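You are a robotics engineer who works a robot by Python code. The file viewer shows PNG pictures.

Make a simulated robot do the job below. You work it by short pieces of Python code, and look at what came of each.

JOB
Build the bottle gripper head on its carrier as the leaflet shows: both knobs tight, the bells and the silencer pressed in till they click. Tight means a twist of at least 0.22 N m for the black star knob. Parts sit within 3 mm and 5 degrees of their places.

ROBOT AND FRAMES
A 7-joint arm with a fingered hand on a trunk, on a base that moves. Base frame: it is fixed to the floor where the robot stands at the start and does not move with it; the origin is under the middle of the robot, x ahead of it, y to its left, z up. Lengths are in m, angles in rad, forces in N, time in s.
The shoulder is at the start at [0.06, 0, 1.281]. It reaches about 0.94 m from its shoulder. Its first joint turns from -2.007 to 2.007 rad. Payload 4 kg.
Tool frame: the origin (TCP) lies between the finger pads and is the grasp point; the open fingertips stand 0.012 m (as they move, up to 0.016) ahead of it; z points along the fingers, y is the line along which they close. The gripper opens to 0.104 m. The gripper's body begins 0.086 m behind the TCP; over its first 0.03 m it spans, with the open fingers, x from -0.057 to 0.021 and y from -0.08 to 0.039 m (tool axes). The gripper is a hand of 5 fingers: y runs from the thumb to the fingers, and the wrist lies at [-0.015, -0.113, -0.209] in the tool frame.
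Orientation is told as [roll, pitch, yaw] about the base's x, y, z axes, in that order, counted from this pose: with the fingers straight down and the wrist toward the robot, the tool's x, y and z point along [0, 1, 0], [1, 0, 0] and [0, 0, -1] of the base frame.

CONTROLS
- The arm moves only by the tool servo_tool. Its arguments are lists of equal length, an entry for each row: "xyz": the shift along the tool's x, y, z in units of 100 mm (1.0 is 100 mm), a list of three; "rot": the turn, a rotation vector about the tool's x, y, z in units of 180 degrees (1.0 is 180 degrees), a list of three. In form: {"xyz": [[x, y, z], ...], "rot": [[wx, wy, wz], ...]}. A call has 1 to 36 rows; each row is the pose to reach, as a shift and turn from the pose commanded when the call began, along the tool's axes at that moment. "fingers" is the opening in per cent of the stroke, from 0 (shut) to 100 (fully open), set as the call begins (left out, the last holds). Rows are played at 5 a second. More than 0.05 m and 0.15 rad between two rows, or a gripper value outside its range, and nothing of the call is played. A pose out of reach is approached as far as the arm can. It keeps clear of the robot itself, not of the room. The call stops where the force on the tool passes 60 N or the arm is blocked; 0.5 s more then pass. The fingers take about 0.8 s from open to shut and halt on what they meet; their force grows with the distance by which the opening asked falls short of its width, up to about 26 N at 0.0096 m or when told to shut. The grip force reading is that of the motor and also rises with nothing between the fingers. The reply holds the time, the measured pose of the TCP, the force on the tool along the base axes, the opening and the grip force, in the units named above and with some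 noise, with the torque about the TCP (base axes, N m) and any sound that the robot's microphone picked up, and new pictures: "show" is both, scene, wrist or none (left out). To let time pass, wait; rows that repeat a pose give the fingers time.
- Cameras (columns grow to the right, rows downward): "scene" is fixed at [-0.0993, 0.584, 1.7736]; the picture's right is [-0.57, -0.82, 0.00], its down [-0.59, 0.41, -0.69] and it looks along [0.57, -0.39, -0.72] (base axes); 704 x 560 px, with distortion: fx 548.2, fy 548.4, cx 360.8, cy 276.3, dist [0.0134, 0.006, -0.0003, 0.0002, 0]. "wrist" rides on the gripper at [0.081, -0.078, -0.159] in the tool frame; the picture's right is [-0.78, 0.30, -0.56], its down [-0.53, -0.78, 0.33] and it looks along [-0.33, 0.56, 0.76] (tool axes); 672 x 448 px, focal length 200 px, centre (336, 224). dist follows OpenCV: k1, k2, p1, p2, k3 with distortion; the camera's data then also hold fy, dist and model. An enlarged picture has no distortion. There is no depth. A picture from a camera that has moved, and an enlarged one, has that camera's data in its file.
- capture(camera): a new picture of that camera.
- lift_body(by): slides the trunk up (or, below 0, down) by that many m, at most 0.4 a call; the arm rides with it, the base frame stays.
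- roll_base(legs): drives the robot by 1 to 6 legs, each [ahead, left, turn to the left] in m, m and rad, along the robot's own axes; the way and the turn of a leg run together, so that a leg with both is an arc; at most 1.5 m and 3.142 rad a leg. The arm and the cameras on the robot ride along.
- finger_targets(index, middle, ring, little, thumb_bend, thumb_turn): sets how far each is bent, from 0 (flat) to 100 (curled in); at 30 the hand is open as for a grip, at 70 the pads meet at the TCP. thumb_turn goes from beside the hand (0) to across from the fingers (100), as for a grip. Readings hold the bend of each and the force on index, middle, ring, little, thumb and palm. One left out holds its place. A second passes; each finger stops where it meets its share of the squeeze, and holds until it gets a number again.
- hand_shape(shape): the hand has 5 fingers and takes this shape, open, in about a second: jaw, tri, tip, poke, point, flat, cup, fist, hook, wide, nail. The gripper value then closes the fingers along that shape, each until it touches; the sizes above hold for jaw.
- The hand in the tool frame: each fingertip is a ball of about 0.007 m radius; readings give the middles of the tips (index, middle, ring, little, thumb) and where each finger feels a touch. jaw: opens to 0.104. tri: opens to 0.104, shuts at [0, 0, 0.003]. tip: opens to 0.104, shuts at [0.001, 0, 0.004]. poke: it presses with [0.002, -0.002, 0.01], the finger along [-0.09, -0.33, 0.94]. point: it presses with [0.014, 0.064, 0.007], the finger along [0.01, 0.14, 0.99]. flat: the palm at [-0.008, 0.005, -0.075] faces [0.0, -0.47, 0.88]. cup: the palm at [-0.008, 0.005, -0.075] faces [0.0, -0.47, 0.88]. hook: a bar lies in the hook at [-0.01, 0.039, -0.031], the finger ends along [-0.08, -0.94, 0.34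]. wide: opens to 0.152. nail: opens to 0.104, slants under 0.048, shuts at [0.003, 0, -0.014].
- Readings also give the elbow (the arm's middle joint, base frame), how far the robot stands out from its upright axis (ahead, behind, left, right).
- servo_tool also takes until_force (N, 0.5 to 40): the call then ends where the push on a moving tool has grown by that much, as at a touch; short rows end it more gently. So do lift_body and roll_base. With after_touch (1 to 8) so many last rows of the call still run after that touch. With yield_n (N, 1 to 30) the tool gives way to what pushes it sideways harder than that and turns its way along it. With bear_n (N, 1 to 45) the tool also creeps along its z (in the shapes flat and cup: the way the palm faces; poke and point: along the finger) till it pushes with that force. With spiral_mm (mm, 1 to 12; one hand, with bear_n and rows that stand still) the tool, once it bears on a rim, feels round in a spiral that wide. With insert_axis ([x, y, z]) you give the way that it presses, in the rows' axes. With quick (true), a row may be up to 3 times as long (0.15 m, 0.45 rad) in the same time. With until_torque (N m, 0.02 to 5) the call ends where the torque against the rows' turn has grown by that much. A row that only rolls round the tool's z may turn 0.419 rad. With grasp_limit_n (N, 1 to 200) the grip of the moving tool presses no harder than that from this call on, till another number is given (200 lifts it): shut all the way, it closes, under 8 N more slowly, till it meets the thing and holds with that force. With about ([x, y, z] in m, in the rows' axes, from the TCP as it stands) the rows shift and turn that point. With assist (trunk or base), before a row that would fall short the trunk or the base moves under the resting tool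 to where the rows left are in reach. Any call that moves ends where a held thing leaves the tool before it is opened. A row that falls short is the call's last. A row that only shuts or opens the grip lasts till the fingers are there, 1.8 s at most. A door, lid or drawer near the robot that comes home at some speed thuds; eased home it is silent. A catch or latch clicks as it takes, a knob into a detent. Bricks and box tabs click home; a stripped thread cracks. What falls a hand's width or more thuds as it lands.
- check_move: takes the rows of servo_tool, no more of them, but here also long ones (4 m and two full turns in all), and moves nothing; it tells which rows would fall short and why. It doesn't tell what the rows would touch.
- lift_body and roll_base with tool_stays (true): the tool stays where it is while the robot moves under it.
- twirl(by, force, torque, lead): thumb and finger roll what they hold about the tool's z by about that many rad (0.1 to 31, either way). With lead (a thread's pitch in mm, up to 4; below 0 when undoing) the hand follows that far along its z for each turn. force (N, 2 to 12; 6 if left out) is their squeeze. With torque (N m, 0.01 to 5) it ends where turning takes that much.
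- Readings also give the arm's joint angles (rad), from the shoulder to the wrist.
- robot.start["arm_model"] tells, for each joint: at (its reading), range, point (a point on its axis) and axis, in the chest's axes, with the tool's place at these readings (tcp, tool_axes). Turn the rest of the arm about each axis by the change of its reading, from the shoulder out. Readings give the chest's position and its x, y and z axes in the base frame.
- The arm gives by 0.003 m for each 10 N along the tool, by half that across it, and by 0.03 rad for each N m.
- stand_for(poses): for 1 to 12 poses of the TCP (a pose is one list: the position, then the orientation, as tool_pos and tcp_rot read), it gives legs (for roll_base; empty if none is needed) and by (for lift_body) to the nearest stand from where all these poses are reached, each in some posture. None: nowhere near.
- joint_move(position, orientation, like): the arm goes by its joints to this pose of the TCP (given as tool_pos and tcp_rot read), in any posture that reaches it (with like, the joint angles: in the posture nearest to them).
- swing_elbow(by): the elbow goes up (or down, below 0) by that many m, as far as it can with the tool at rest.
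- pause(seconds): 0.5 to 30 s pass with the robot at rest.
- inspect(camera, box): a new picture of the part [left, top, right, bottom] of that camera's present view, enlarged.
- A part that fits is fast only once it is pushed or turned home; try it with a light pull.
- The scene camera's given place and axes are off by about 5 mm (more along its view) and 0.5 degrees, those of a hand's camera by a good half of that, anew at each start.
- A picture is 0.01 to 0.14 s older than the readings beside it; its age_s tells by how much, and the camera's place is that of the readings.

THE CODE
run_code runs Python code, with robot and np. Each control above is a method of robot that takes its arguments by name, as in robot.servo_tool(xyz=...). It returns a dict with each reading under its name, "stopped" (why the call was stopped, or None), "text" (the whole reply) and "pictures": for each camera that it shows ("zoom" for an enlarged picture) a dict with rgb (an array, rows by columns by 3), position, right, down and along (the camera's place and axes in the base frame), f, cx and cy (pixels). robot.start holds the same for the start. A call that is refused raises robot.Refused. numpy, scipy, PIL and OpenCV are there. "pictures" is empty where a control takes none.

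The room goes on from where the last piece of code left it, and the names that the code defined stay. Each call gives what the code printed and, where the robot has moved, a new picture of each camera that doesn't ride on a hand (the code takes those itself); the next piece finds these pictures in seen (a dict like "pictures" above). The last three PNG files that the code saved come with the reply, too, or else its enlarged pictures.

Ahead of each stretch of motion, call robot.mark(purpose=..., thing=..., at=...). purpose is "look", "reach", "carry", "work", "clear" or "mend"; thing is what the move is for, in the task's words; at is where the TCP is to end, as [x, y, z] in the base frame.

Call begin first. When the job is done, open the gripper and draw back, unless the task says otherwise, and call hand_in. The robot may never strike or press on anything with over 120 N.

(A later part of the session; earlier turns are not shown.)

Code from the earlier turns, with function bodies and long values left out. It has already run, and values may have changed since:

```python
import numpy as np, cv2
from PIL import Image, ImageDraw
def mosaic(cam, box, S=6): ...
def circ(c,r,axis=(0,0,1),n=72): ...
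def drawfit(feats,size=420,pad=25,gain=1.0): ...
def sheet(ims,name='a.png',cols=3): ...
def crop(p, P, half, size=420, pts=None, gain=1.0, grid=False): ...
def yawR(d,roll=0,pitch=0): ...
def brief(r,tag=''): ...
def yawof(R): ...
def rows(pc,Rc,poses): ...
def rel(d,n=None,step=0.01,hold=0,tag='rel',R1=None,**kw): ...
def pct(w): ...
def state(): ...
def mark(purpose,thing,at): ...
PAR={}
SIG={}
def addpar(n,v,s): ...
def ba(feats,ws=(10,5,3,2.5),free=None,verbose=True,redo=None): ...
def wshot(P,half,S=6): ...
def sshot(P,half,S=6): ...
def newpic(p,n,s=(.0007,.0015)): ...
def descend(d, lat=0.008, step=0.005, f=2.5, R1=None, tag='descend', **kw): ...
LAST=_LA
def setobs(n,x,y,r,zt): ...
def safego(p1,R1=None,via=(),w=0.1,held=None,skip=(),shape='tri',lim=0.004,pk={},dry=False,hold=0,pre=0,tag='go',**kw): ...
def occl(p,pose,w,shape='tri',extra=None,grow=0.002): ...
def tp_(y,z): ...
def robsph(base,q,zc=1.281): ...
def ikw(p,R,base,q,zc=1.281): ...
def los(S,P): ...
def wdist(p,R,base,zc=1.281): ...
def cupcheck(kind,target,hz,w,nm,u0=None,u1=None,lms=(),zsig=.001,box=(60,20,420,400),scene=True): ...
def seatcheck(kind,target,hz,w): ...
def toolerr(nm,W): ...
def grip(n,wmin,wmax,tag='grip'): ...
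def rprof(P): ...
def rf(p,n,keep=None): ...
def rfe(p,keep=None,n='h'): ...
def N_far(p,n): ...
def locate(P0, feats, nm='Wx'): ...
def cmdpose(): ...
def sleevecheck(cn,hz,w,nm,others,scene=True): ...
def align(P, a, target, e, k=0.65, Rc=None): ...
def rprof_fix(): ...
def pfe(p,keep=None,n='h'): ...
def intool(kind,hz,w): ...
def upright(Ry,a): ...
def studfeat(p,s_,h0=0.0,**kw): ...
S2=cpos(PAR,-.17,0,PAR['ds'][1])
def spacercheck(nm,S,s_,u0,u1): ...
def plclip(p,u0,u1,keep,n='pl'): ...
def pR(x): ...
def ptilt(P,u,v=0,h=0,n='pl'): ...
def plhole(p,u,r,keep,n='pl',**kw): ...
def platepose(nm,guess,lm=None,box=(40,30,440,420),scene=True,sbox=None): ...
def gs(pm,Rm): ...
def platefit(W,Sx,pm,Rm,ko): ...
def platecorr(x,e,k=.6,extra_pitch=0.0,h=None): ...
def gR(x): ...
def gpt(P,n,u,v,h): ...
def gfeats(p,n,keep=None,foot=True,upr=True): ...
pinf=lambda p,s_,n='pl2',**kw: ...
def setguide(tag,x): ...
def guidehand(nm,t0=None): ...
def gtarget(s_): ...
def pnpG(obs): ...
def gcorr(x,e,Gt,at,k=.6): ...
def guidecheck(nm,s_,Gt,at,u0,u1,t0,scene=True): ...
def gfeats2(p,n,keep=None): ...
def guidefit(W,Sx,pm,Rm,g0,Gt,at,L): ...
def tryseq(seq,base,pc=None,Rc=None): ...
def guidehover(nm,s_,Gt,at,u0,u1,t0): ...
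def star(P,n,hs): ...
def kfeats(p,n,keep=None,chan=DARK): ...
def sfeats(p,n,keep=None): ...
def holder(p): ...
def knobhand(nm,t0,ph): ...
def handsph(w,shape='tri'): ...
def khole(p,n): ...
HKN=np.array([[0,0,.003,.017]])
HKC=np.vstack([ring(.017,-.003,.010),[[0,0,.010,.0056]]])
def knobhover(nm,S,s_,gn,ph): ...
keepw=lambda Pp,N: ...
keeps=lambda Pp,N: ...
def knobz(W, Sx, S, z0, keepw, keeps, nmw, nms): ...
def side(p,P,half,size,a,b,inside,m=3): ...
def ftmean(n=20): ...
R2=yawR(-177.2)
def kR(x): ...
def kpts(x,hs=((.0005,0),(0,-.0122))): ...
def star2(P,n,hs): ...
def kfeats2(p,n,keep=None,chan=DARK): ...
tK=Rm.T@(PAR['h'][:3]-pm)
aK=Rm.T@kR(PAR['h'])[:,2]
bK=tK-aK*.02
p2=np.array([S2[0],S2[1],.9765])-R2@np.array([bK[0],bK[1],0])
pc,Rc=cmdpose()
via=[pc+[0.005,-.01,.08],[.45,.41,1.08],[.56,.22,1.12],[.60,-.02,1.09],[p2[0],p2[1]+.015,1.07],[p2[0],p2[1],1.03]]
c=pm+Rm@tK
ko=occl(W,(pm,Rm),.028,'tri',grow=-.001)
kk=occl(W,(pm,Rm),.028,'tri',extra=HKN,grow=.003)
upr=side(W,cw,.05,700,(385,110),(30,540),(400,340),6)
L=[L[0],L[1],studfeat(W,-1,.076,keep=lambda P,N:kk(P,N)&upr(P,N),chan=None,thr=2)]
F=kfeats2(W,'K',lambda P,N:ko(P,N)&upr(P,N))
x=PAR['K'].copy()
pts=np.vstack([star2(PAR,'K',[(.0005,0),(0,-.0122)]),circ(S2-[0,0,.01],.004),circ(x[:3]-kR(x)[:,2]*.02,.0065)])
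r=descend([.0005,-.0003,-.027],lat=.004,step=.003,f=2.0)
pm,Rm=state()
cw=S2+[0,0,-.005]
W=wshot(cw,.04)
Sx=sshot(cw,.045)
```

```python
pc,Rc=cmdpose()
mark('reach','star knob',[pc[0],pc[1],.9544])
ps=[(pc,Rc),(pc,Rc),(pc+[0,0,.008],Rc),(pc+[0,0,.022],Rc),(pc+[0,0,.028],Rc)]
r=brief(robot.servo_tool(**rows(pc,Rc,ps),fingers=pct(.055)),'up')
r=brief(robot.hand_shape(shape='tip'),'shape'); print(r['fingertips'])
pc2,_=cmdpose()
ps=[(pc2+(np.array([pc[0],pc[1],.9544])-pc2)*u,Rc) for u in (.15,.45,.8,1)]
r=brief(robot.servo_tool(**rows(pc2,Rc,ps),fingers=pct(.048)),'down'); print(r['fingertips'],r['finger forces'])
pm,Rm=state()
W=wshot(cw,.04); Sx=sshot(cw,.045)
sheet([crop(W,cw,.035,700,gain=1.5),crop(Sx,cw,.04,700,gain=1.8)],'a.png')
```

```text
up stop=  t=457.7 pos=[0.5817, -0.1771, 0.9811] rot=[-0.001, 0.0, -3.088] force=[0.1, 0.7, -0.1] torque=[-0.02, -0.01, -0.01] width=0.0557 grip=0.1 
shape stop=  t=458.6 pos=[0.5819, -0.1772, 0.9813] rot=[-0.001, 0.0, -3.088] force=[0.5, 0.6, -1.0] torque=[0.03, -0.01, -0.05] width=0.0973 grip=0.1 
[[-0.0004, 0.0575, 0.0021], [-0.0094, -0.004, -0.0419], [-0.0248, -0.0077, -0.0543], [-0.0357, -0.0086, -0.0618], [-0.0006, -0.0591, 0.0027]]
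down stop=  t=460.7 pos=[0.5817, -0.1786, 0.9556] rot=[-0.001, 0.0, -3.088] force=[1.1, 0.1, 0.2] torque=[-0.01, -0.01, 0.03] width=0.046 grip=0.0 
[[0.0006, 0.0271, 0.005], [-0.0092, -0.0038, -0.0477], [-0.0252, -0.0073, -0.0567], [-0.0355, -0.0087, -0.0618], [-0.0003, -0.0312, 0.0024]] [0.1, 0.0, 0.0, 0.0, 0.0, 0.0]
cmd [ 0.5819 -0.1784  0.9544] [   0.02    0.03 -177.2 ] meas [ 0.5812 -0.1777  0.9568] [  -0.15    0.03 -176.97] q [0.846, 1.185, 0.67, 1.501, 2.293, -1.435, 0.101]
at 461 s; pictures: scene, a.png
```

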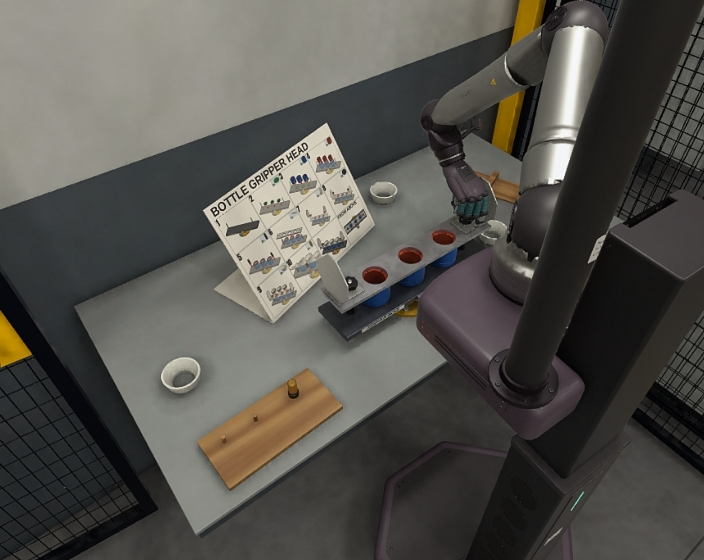

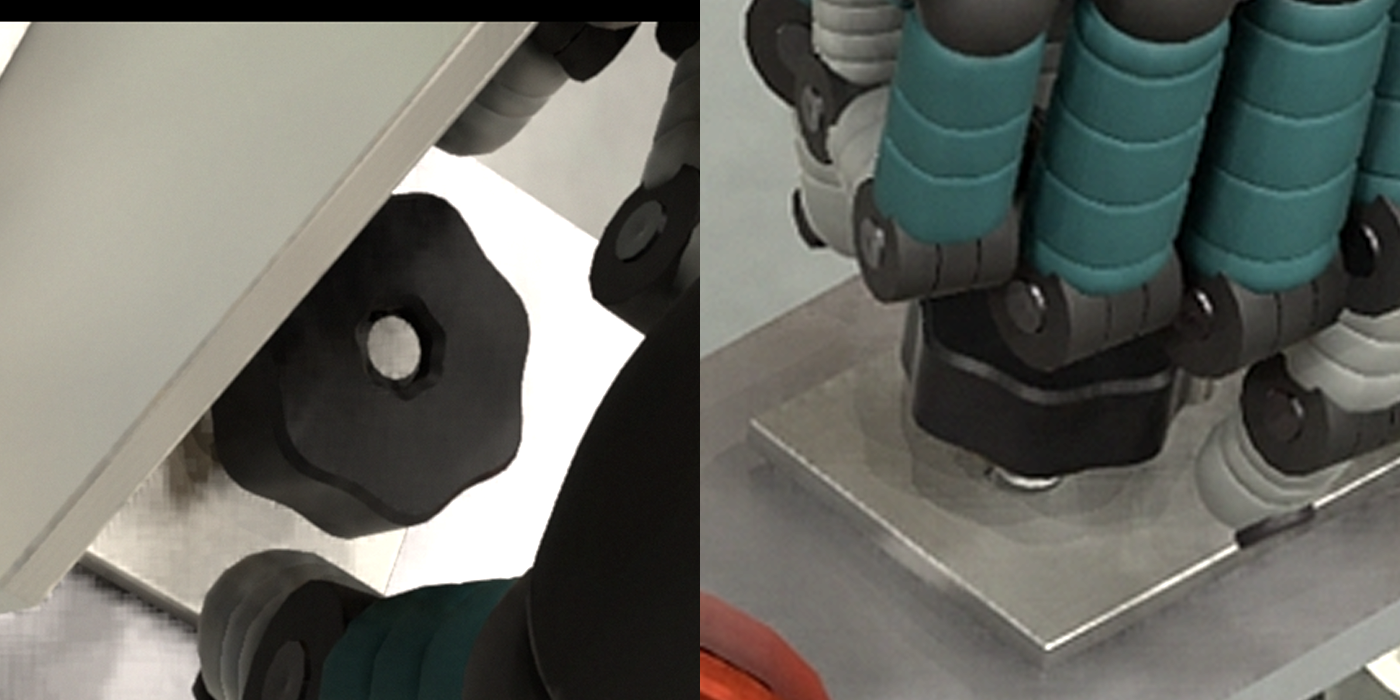

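```python
pc,Rc=cmdpose()
mark('work','star knob',pc+[0,0,-.0055])
r=robot.twirl(by=19.0,lead=1.9,force=6); brief(r,'twirl'); print(r['stopped'])
pm,Rm=state()
W=wshot(cw,.04); Sx=sshot(cw,.045)
sheet([crop(W,cw,.035,700,gain=1.5),crop(Sx,cw,.04,700,gain=1.8)],'a.png')
```

```text
twirl stop=  t=520.6 pos=[0.5808, -0.1785, 0.9496] rot=[-0.002, 0.001, -3.098] force=[0.1, 0.1, -0.5] torque=[0.0, -0.02, 0.02] width=0.0367 grip=0.2 {'mean force': [0.0, -0.11, 0.07], 'fingers rolled': 18.972, 'strokes': 29}
None
cmd [ 0.582  -0.1784  0.9489] [   0.02    0.   -177.2 ] meas [ 0.5819 -0.1773  0.9502] [  -0.2    -0.13 -177.45] q [0.843, 1.199, 0.665, 1.491, 2.293, -1.433, 0.106]
at 521 s; pictures: scene, a.png
```

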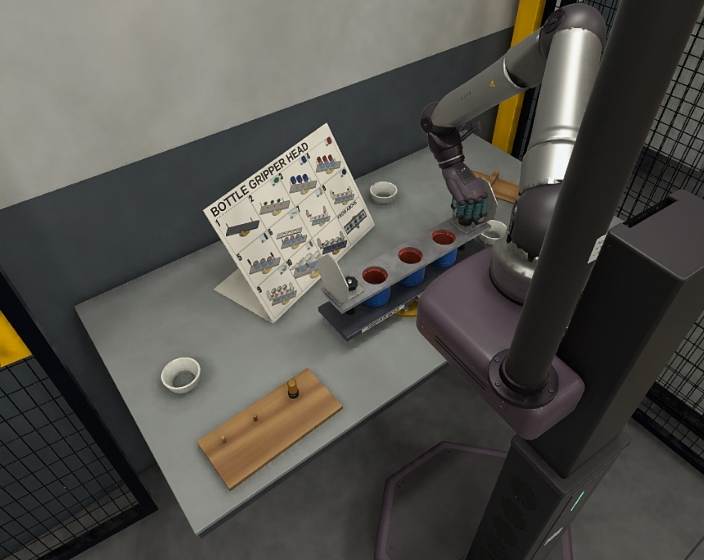

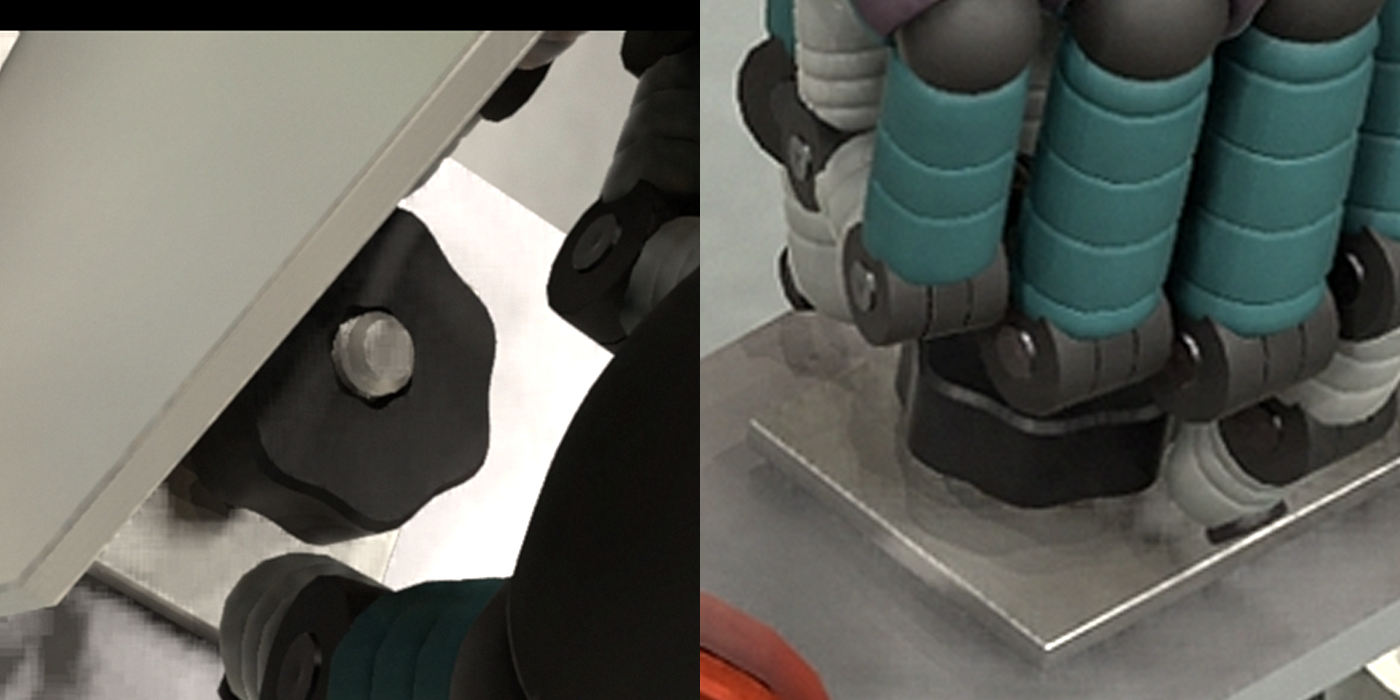

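```python
Sx=newpic(Sx,'S39',s=(.0005,.0003))
lo=side(Sx,cw,.04,700,(190,345),(470,440),(300,500),0)
rt=side(Sx,cw,.04,700,(455,300),(455,600),(300,500),0)
best=[]
for ph in np.arange(0,51.4,8.5):
    addpar('K',[S2[0],S2[1],.9523,0,0,np.radians(ph)],[.0002,.0002,.003,.002,.002,.3]); F=kfeats(Sx,'K',lambda P,N:lo(P,N)&rt(P,N)); ba(F,ws=(8,6,4,3),free=['K'],verbose=False)
    best.append((sum((abs(f['d'])<1.2).sum() for f in F),PAR['K'].copy()))
print([(int(b[0]),b[1][2].round(4),b[1][5].round(2)) for b in best])
W=newpic(W,'W39',s=(.002,.003)); ko=occl(W,(pm,Rm),.037,'tip',grow=0); upr=side(W,cw,.035,700,(400,205),(170,475),(450,400),6)
best=[]
for ph in np.arange(0,51.4,8.5):
    PAR['W39'][:]=0
    addpar('K',[S2[0],S2[1],.9522,0,0,np.radians(ph)],[.0002,.0002,.001,.002,.002,.3]); F=kfeats(Sx,'K',lambda P,N:lo(P,N)&rt(P,N))+kfeats(W,'K',lambda P,N:ko(P,N)&upr(P,N)); ba(F,ws=(14,8,4,3),free=['K','W39'],verbose=False)
    best.append((sum((abs(f['d'])<1.2).sum() for f in F),PAR['K'].copy(),PAR['W39'].copy()))
print([(int(b[0]),b[1][2].round(4),b[1][5].round(2)) for b in best])
b=max(best,key=lambda b:b[0]); PAR['K'][:]=b[1]; PAR['W39'][:]=b[2]; SIG['K'][0][5]=b[1][5]; F=kfeats(Sx,'K',lambda P,N:lo(P,N)&rt(P,N))+kfeats(W,'K',lambda P,N:ko(P,N)&upr(P,N)); ba(F,ws=(4,3),free=['K','W39'])
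print('lobes',(np.degrees(PAR['K'][5])+51.43*np.arange(-5,2)).round(1),'lag',toolerr('W39',W))
sheet(drawfit(F,700,30,2.0),'a.png')
```

```text
[(24, np.float64(0.9526), np.float64(-0.37)), (25, np.float64(0.9526), np.float64(0.52)), (24, np.float64(0.9526), np.float64(0.53)), (24, np.float64(0.9526), np.float64(0.53)), (24, np.float64(0.9526), np.float64(0.53)), (24, np.float64(0.9526), np.float64(0.53)), (24, np.float64(0.9526), np.float64(0.53))]
[(29, np.float64(0.9532), np.float64(-0.19)), (37, np.float64(0.9526), np.float64(0.52)), (35, np.float64(0.9526), np.float64(0.51)), (35, np.float64(0.9526), np.float64(0.51)), (41, np.float64(0.9526), np.float64(0.55)), (37, np.float64(0.9527), np.float64(0.61)), (29, np.float64(0.9527), np.float64(0.56))]
K [ 0.5829 -0.1783  0.9526  0.0002 -0.0002  0.5494] +- [0.14 0.15 0.18 1.99 1.98 7.59]
W39 [-0.0002 -0.0001  0.0074  0.0002 -0.0005  0.0005] +- [0.6  0.58 0.39 2.88 2.88 2.97]
S39/knob 26/26:0.12; W39/knob 13/18:0.11
lobes [-225.7 -174.2 -122.8  -71.4  -20.    31.5   82.9] lag [-0.0043  0.003  -0.0045]
at 521 s; pictures: a.png
```

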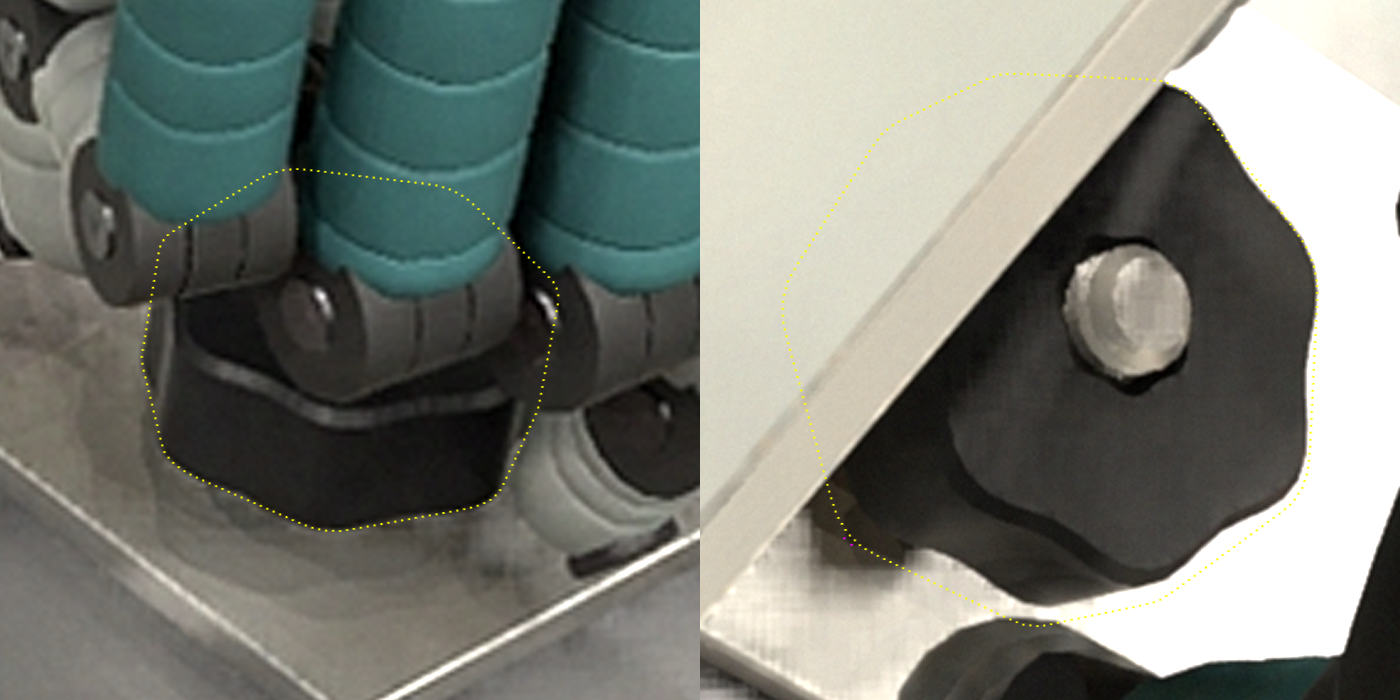

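```python
r=robot.twirl(by=3.0,lead=1.0,force=7); brief(r,'twirl'); print(r['stopped'])
pm,Rm=state()
W=wshot(cw,.04); Sx=newpic(sshot(cw,.045),'S40',s=(.0005,.0003))
best=[]
for ph in np.arange(0,51.4,8.5):
    addpar('K',[S2[0],S2[1],.9523,0,0,np.radians(ph)],[.0002,.0002,.003,.002,.002,.3]); F=kfeats(Sx,'K',lambda P,N:lo(P,N)&rt(P,N)); ba(F,ws=(8,6,4,3),free=['K'],verbose=False)
    best.append((sum((abs(f['d'])<1.2).sum() for f in F),PAR['K'].copy()))
print([(int(b[0]),b[1][2].round(4),b[1][5].round(2)) for b in best])
sheet([crop(W,cw,.035,700,gain=1.5),crop(Sx,cw,.04,700,gain=1.8)],'a.png')
```

```text
twirl stop= it turns too hard, or the strokes slip, at about 0.14 N m t=536.1 pos=[0.581, -0.1777, 0.9487] rot=[-0.002, 0.001, -3.098] force=[-0.6, -0.3, 0.9] torque=[-0.01, 0.0, 0.0] width=0.032 grip=0.1 {'mean force': [0.89, 0.39, -0.04], 'fingers rolled': 2.932, 'strokes': 6}
it turns too hard, or the strokes slip, at about 0.14 N m
cmd [ 0.5819 -0.1783  0.9479] [   0.02   -0.   -177.2 ] meas [ 0.582  -0.1773  0.9492] [  -0.2    -0.17 -177.42] q [0.843, 1.201, 0.663, 1.491, 2.293, -1.431, 0.106]
[(26, np.float64(0.952), np.float64(-0.43)), (28, np.float64(0.952), np.float64(0.47)), (26, np.float64(0.952), np.float64(0.47)), (26, np.float64(0.952), np.float64(0.47)), (26, np.float64(0.952), np.float64(0.47)), (26, np.float64(0.952), np.float64(0.47)), (26, np.float64(0.952), np.float64(0.47))]
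at 536 s; pictures: scene, a.png
```

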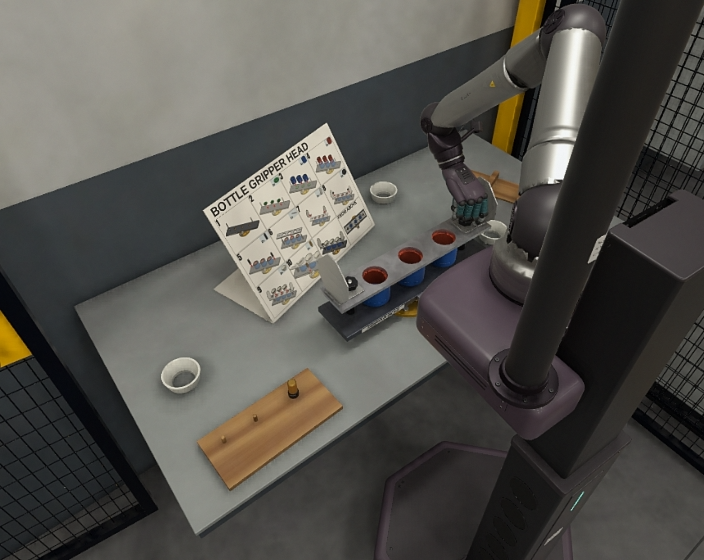

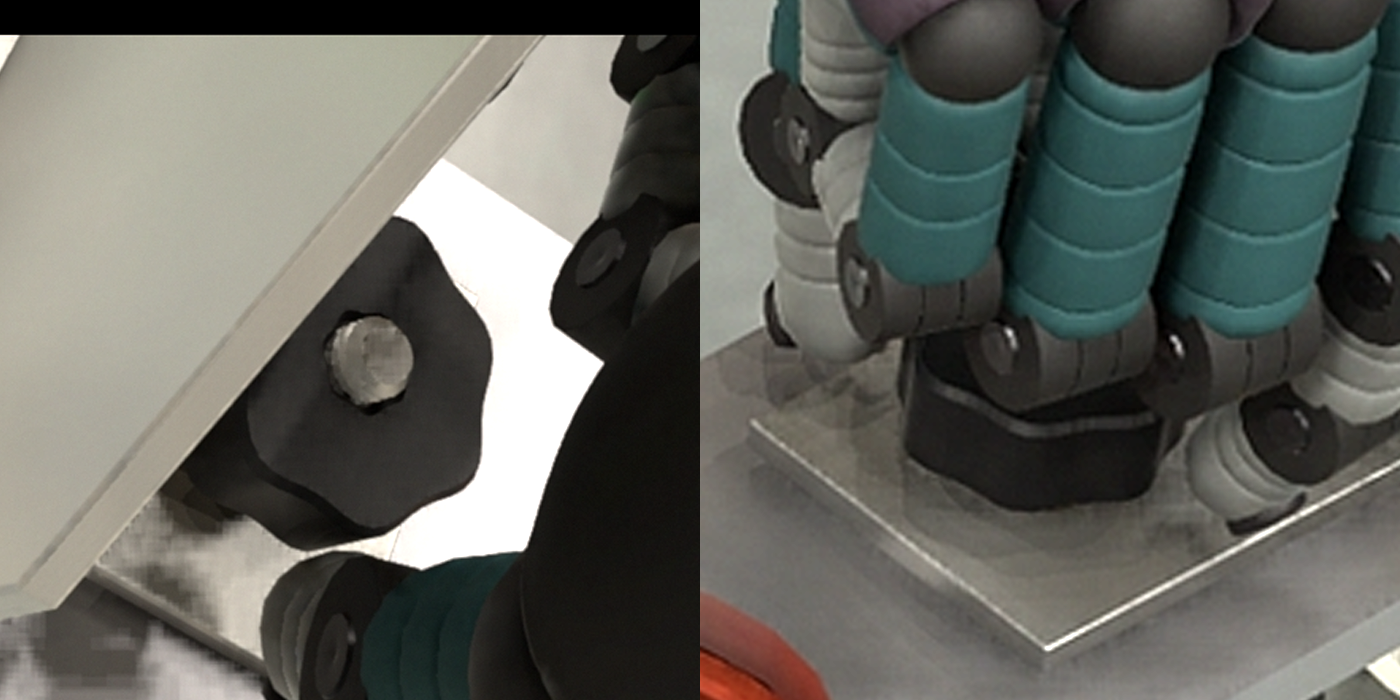

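```python
pc,Rc=cmdpose()
mark('work','star knob',pc)
r=rel([0,0,.0005],n=3,R1=yawR(-167),fingers=pct(.046),tag='back')
r=rel([0,0,0],n=1,hold=2,fingers=0,grasp_limit_n=22,tag='grip'); print(r['fingertips'],r['finger forces'],r['touch'])
if r['finger_force']>12 and 0.018<r['gripper_width']<0.04:
    r=rel([0,0,0],n=20,R1=yawR(-195),until_torque=0.30,tag='twist'); print(r['fingertips'],r['finger forces'],r['touch'])
    r=brief(robot.pause(seconds=.5),'hold')
pm,Rm=state()
Sx=sshot(cw,.08)
sheet([crop(Sx,cw,.07,700,gain=1.8)],'a.png')
```

```text
back stop=  t=537.4 pos=[0.5811, -0.1795, 0.9491] rot=[-0.002, 0.001, -2.918] force=[-0.2, -0.4, -0.8] torque=[-0.02, -0.01, 0.02] width=0.0447 grip=0.2 
grip stop=  t=539.7 pos=[0.5822, -0.1769, 0.9488] rot=[-0.004, 0.003, -2.915] force=[-0.9, 1.0, 1.2] torque=[-0.01, -0.05, 0.11] width=0.0227 grip=22.7 {'mean force': [0.15, 0.63, 0.13]}
[[0.0002, 0.0186, 0.0045], [-0.0083, -0.0037, -0.0566], [-0.0248, -0.0063, -0.0651], [-0.0368, -0.0063, -0.0693], [0.0031, -0.022, 0.0028]] [20.6, 0.0, 0.1, 0.0, 20.2, 0.0] [[0.0011, 0.0156, 0.0045], None, None, None, [0.0044, -0.0167, 0.003]]
twist stop=  t=544.2 pos=[0.583, -0.1784, 0.9489] rot=[-0.002, -0.003, 2.887] force=[0.8, 2.2, -0.2] torque=[-0.03, -0.03, 0.22] width=0.023 grip=21.6 
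[[0.0019, 0.018, 0.0033], [-0.0079, -0.002, -0.0587], [-0.0254, -0.0037, -0.0661], [-0.0375, -0.0051, -0.0703], [-0.0002, -0.0211, 0.003]] [20.4, 0.1, 0.1, 0.0, 20.7, 0.0] [[0.0023, 0.0148, 0.004], None, None, None, [-0.0003, -0.0166, 0.0029]]
hold stop=  t=544.7 pos=[0.583, -0.1785, 0.9489] rot=[-0.002, -0.003, 2.883] force=[-0.1, 2.9, -0.1] torque=[-0.02, -0.07, 0.26] width=0.023 grip=22.2 {'mean force': [0.77, 2.38, -0.26]}
cmd [ 0.582  -0.1784  0.9489] [  0.01   0.   164.99] meas [ 0.5832 -0.1773  0.9503] [ -0.12  -0.25 165.07] q [0.885, 1.225, 0.667, 1.422, 2.44, -1.44, 0.26]
at 545 s; pictures: scene, a.png
```

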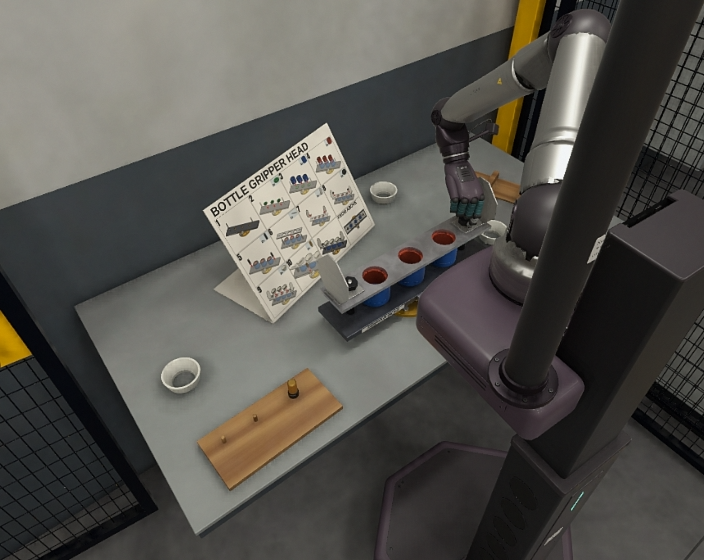

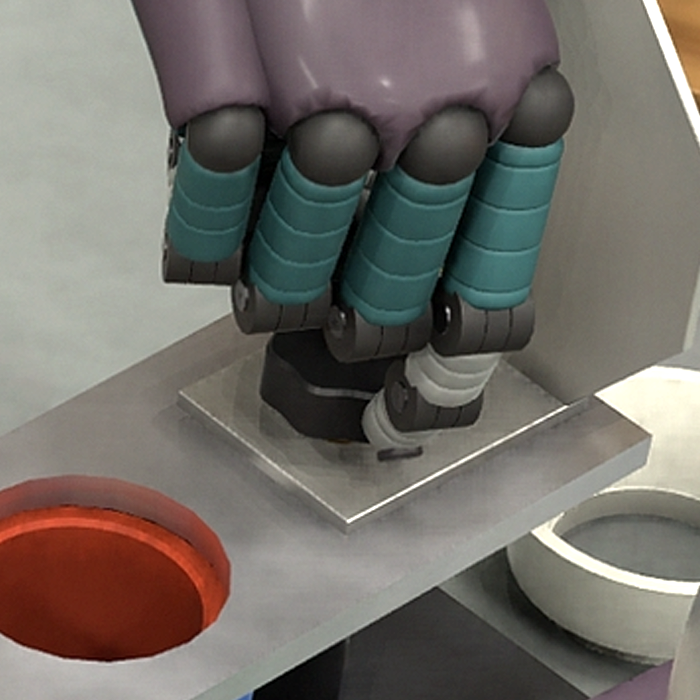

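```python
pc,Rc=cmdpose()
ps=[(pc,Rc)]+[(pc,yawR(-195+28*u)) for u in (.08,.3,.55,.8,.95,1)]
r=brief(robot.servo_tool(**rows(pc,Rc,ps),fingers=pct(.048)),'back')
r=rel([0,0,0],n=1,hold=2,fingers=0,grasp_limit_n=24,tag='grip'); print(r['fingertips'],r['finger forces'],r['touch'])
t0=r['wrist_torque'][2]
if r['finger_force']>12 and 0.018<r['gripper_width']<0.04:
    r=rel([0,0,0],n=20,R1=yawR(-195),until_torque=float(np.clip(0.33-t0,.15,.42)),tag='twist'); print(r['fingertips'],r['finger forces'],r['touch'])
    r=brief(robot.pause(seconds=.5),'hold')
pm,Rm=state()
Sx=sshot(cw,.08)
sheet([crop(Sx,cw,.07,700,gain=1.8)],'a.png')
```

```text
back stop=  t=547.3 pos=[0.5818, -0.1773, 0.9486] rot=[-0.007, -0.002, -2.914] force=[-0.2, -0.1, 1.1] torque=[-0.03, -0.01, 0.01] width=0.0484 grip=0.2 
grip stop=  t=549.2 pos=[0.5818, -0.1778, 0.9482] rot=[-0.005, -0.003, -2.91] force=[0.0, -1.8, -0.4] torque=[-0.02, 0.0, 0.13] width=0.0253 grip=23.6 {'mean force': [0.08, -0.11, -0.13]}
[[0.0002, 0.0196, 0.0045], [-0.0079, -0.0038, -0.0549], [-0.0239, -0.0088, -0.0631], [-0.0357, -0.0081, -0.0688], [-0.0008, -0.0219, 0.0035]] [22.2, 0.1, 0.0, 0.0, 21.9, 0.1] [[-0.0006, 0.0159, 0.0027], None, None, None, [0.0, -0.0168, 0.0025]]
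twist stop= stopped in row 9: the torque grew by the amount asked; the commanded pose is now the measu t=552.3 pos=[0.5806, -0.1759, 0.9488] rot=[0.0, -0.004, -3.103] force=[-1.4, 3.1, 1.0] torque=[0.01, 0.02, 0.28] width=0.0244 grip=24.1 
[[0.002, 0.0205, 0.0032], [-0.0074, -0.0031, -0.0579], [-0.0255, -0.0052, -0.0659], [-0.0368, -0.0058, -0.0715], [-0.0008, -0.0219, 0.0035]] [23.8, 0.1, 0.0, 0.1, 25.4, 0.1] [[0.0025, 0.016, 0.004], None, None, None, [0.0005, -0.018, 0.0038]]
hold stop=  t=552.8 pos=[0.5817, -0.1743, 0.9491] rot=[-0.002, -0.004, -3.103] force=[-0.1, 6.8, 0.3] torque=[-0.02, 0.01, 0.21] width=0.024 grip=23.7 {'mean force': [-0.34, 6.1, 0.15]}
cmd [ 0.5826 -0.1782  0.9489] [   0.1    -0.01 -178.13] meas [ 0.5835 -0.1735  0.9489] [  -0.18   -0.25 -177.72] q [0.834, 1.203, 0.661, 1.487, 2.302, -1.433, 0.112]
at 553 s; pictures: scene, a.png
```

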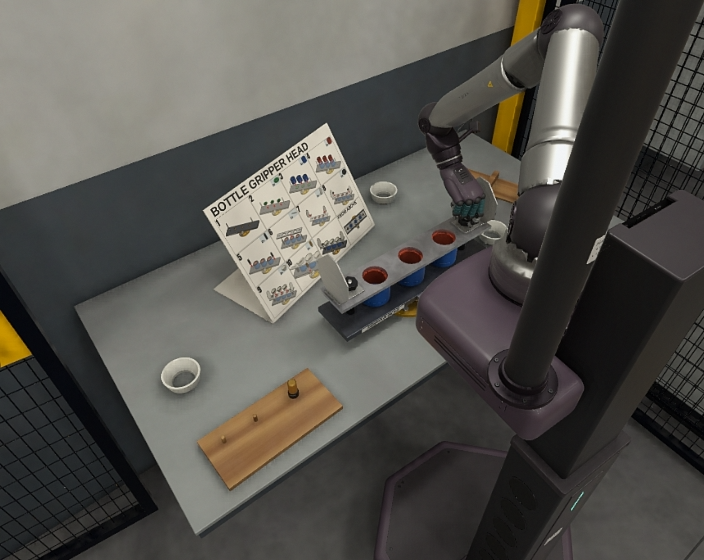

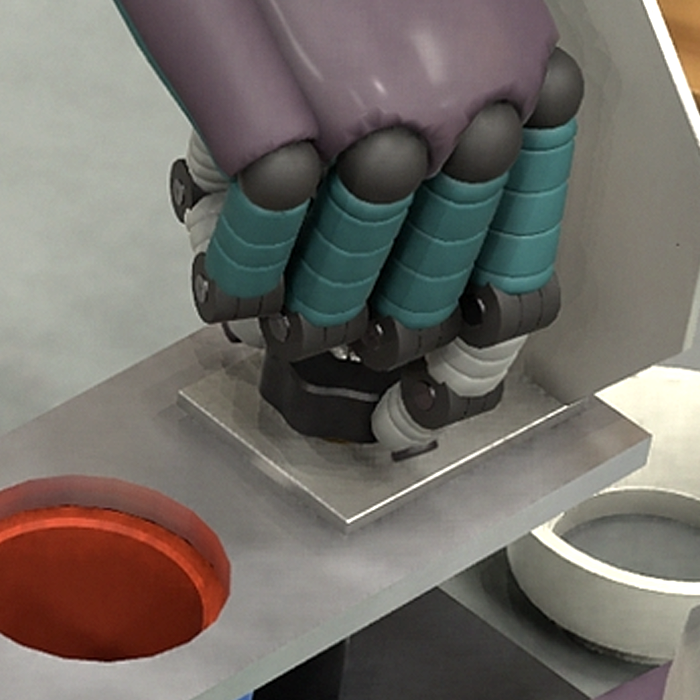

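```python
r=rel([0,0,0],n=14,R1=yawR(-195),until_torque=0.14,tag='twist'); print(r['fingertips'],r['finger forces'],r['touch'])
r=brief(robot.pause(seconds=.5),'hold')
pm,Rm=state()
Sx=sshot(cw,.08)
sheet([crop(Sx,cw,.07,700,gain=1.8)],'a.png')
```

```text
twist stop= stopped in row 14: the torque grew by the amount asked; the commanded pose is now the meas t=558.2 pos=[0.5839, -0.1713, 0.9489] rot=[-0.007, -0.002, 2.928] force=[1.7, 5.2, -0.3] torque=[0.0, -0.01, 0.32] width=0.0231 grip=24.0 
[[-0.0002, 0.0185, 0.0038], [-0.0074, -0.0031, -0.0579], [-0.0255, -0.0052, -0.0659], [-0.0368, -0.0058, -0.0715], [0.0005, -0.0209, 0.0022]] [17.7, 0.0, 0.0, 0.1, 23.2, 0.1] [[0.0013, 0.0137, 0.0045], None, None, None, [0.0033, -0.0163, 0.0027]]
hold stop=  t=558.7 pos=[0.584, -0.1712, 0.9489] rot=[-0.007, -0.002, 2.93] force=[1.8, 4.3, -0.6] torque=[0.0, 0.01, 0.28] width=0.0231 grip=23.9 {'mean force': [2.48, 3.97, 0.18]}
cmd [ 0.584  -0.1746  0.9484] [ -0.11   0.09 167.08] meas [ 0.5847 -0.1718  0.9493] [ -0.45  -0.24 167.84] q [0.871, 1.222, 0.668, 1.433, 2.424, -1.438, 0.239]
at 559 s; pictures: scene, a.png
```

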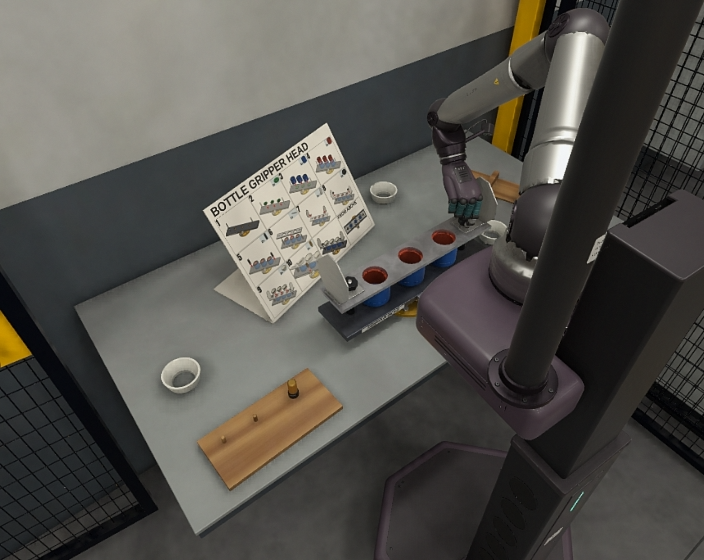

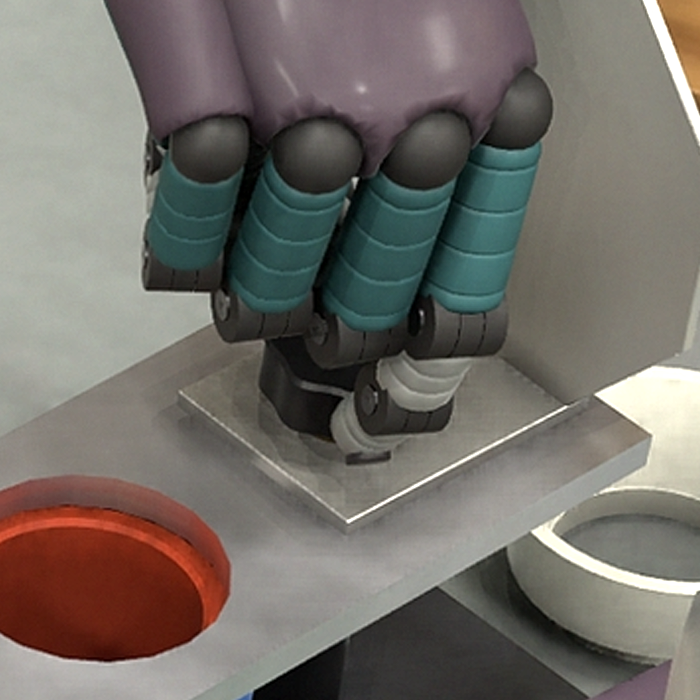

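```python
print({k:PAR[k].round(4) for k in PAR if k[0] in 'wd' or k in('sil','so')})
B1=sshot([.643,.53,.818],.055); B3=sshot([.907,-.183,.818],.055); Lf=mosaic('scene',(255,185,385,325))
sheet([crop(B1,[.643,.53,.818],.055,700),crop(B3,[.907,-.183,.818],.055,700)],'a.png')
Image.fromarray(Lf['rgb']).resize((1100,int(1100*Lf['rgb'].shape[0]/Lf['rgb'].shape[1])),Image.LANCZOS).save('b.png')
```

```text
{'wrist': array([ 0.0002,  0.0011, -0.0003,  0.0009, -0.002 , -0.002 ]), 'dg': array([0.0238, 0.0078]), 'db': array([0.0349, 0.0562]), 'dr': array([0.0299, 0.0451]), 'dw': array([0.039 , 0.0319]), 'dn': array([0.0078, 0.0186, 0.1021]), 'ds': array([0.004 , 0.0982, 0.1701]), 'do': array([ 0.0118,  0.0162, -0.0801,  0.0006]), 'dc': array([0.22  , 0.0542, 0.0153]), 'w1': array([0.6433, 0.5297]), 'w2': array([ 0.6042, -0.3157]), 'w3': array([ 0.9073, -0.1813]), 'dpl': array([0.2201, 0.04  , 0.0081, 0.0277, 0.102 , 0.17  , 0.0046]), 'dr2': array([ 0.0299,  0.0431,  0.002 ,  0.002 ,  0.0239, -0.    ]), 'dp': array([0.01 , 0.064]), 'dG': array([0.0199, 0.0402, 0.0249, 0.0032, 0.025 , 0.0049, 0.0038, 0.0027, 0.0499, 0.0347, 0.0745, 0.0155, 0.1125]), 'dpin': array([0.1951, 0.0029, 0.0075]), 'dk': array([0.0169, 0.001 , 0.0128]), 'sil': array([ 0.4792,  0.3597,  0.8139, -0.0003, -0.    ]), 'dsil': array([0.0089, 0.0138, 0.0432, 0.011 , 0.0112])}
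at 559 s; pictures: a.png, b.png
```

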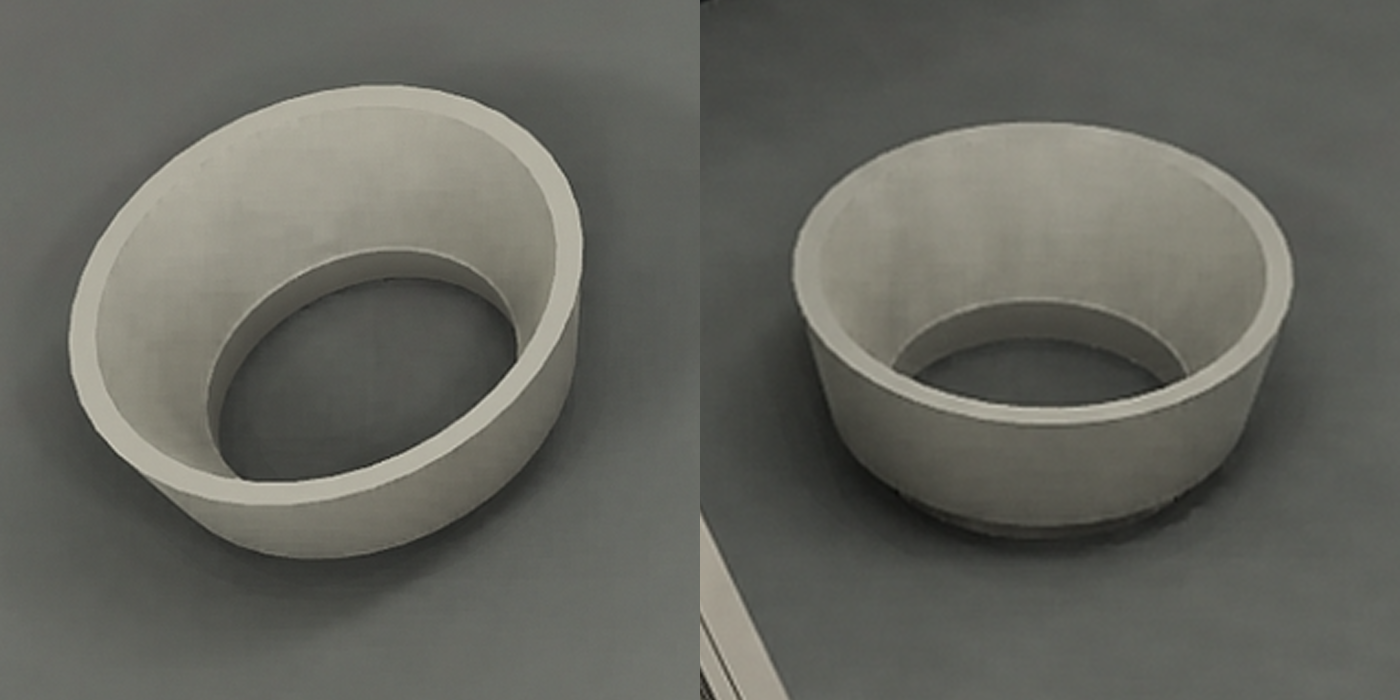

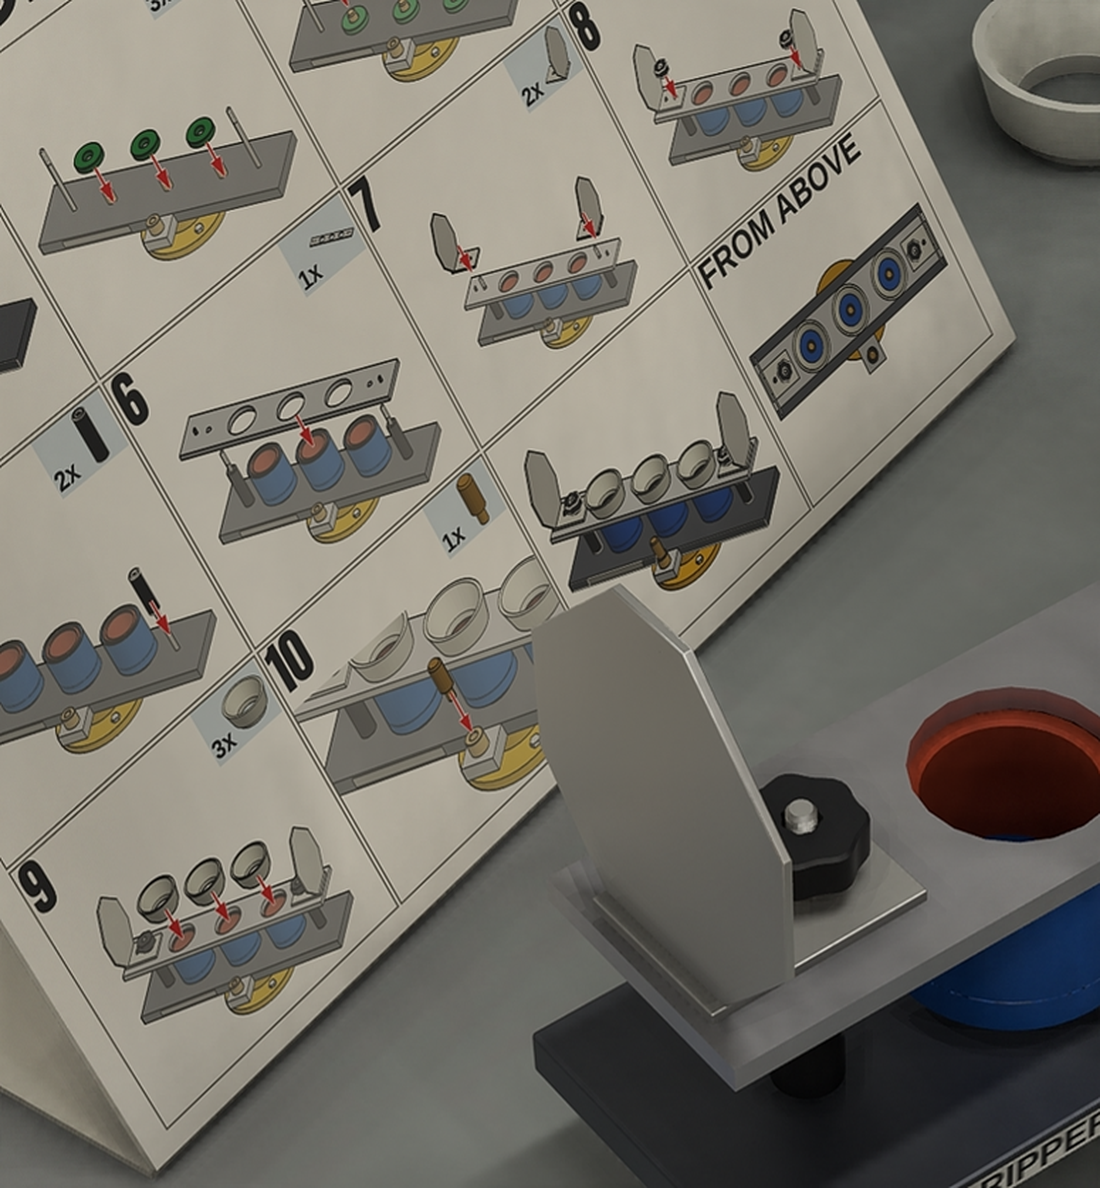

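```python
setobs('k2',S2[0],S2[1],.017,.952)
pc,Rc=cmdpose(); Wb=np.array([*PAR['w2'],PAR['zt'][0]]); Rb=yawR(-177.2)
mark('clear','star knob',[S2[0],S2[1]-.01,1.075])
safego([S2[0]+.003,S2[1]-.012,1.078],Rb,via=[np.array([pc[0],pc[1]-.001,1.0]),np.array([pc[0],pc[1]-.001,1.06])],w=.05,shape='tip',skip=('k2','s2','pl0','pl1'),pre=2,pk=dict(rs=(0,.6)),fingers=pct(.052),lim=.002)
mark('reach','bell',Wb+[0,0,.022])
r=brief(robot.hand_shape(shape='tri'),'shape')
ph=Wb+[0,0,.055]-Rb@np.array([.0005,-.0005,0])
safego(ph,Rb,via=[[.592,-.27,1.09],[ph[0],ph[1],1.05],[ph[0],ph[1],.95]],w=.1,skip=('w2',),fingers=100)
pm,Rm=state(); print(LAST['r']['fingertips'])
W=wshot(Wb+[0,0,.02],.07); Sx=sshot(S2,.06)
sheet([crop(W,Wb+[0,0,.02],.07,700),crop(Sx,S2,.06,700,gain=1.6)],'a.png')
```

```text
8 rows; clearance {'GA7': (0.02, 0, 30), 'GA8': (0.019, 0, 30), 'GA9': (0.018, 0, 30), 'GA10': (0.018, 0, 31), 'GA11': (0.014, 0, 14), 'GA12': (0.011, 0, 14), 'GA13': (0.009, 0, 14), 'GA14': (0.009, 0, 14), 'GA15': (0.01, 0, 13), 'GA16': (0.011, 0, 13)} | every row is in reach
go stop=  t=562.7 pos=[0.5854, -0.1899, 1.0773] rot=[0.0, 0.001, -3.097] force=[-0.3, 0.3, 0.3] torque=[-0.02, -0.02, 0.0] width=0.0523 grip=0.1 
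   elbow [0.4044, -0.1867, 1.4827] q [0.913, 0.951, 0.766, 1.515, 2.409, -1.628, 0.016]
shape stop=  t=563.6 pos=[0.5852, -0.1899, 1.0773] rot=[0.0, 0.001, -3.097] force=[-0.5, 0.9, 0.9] torque=[0.01, 0.0, -0.01] width=0.0965 grip=0.2 
10 rows; clearance {} | every row is in reach
go stop=  t=566.4 pos=[0.6032, -0.314, 0.8565] rot=[0.0, 0.0, -3.097] force=[0.2, -0.1, -0.1] torque=[0.02, 0.01, -0.01] width=0.1039 grip=0.1 
   elbow [0.4568, -0.2302, 1.2977] q [0.866, 1.52, 0.574, 0.955, 2.168, -1.48, -0.218]
cmd [ 0.6035 -0.3151  0.8566] [  -0.     -0.02 -177.21] meas [ 0.6037 -0.3142  0.8573] [   0.05   -0.14 -177.35] q [0.866, 1.52, 0.574, 0.955, 2.168, -1.48, -0.218]
[[0.0083, 0.0594, 0.0032], [-0.0096, 0.0594, 0.0048], [-0.0258, -0.0075, -0.0563], [-0.0365, -0.0081, -0.0621], [0.0001, -0.0601, 0.0009]]
at 566 s; pictures: scene, a.png
```

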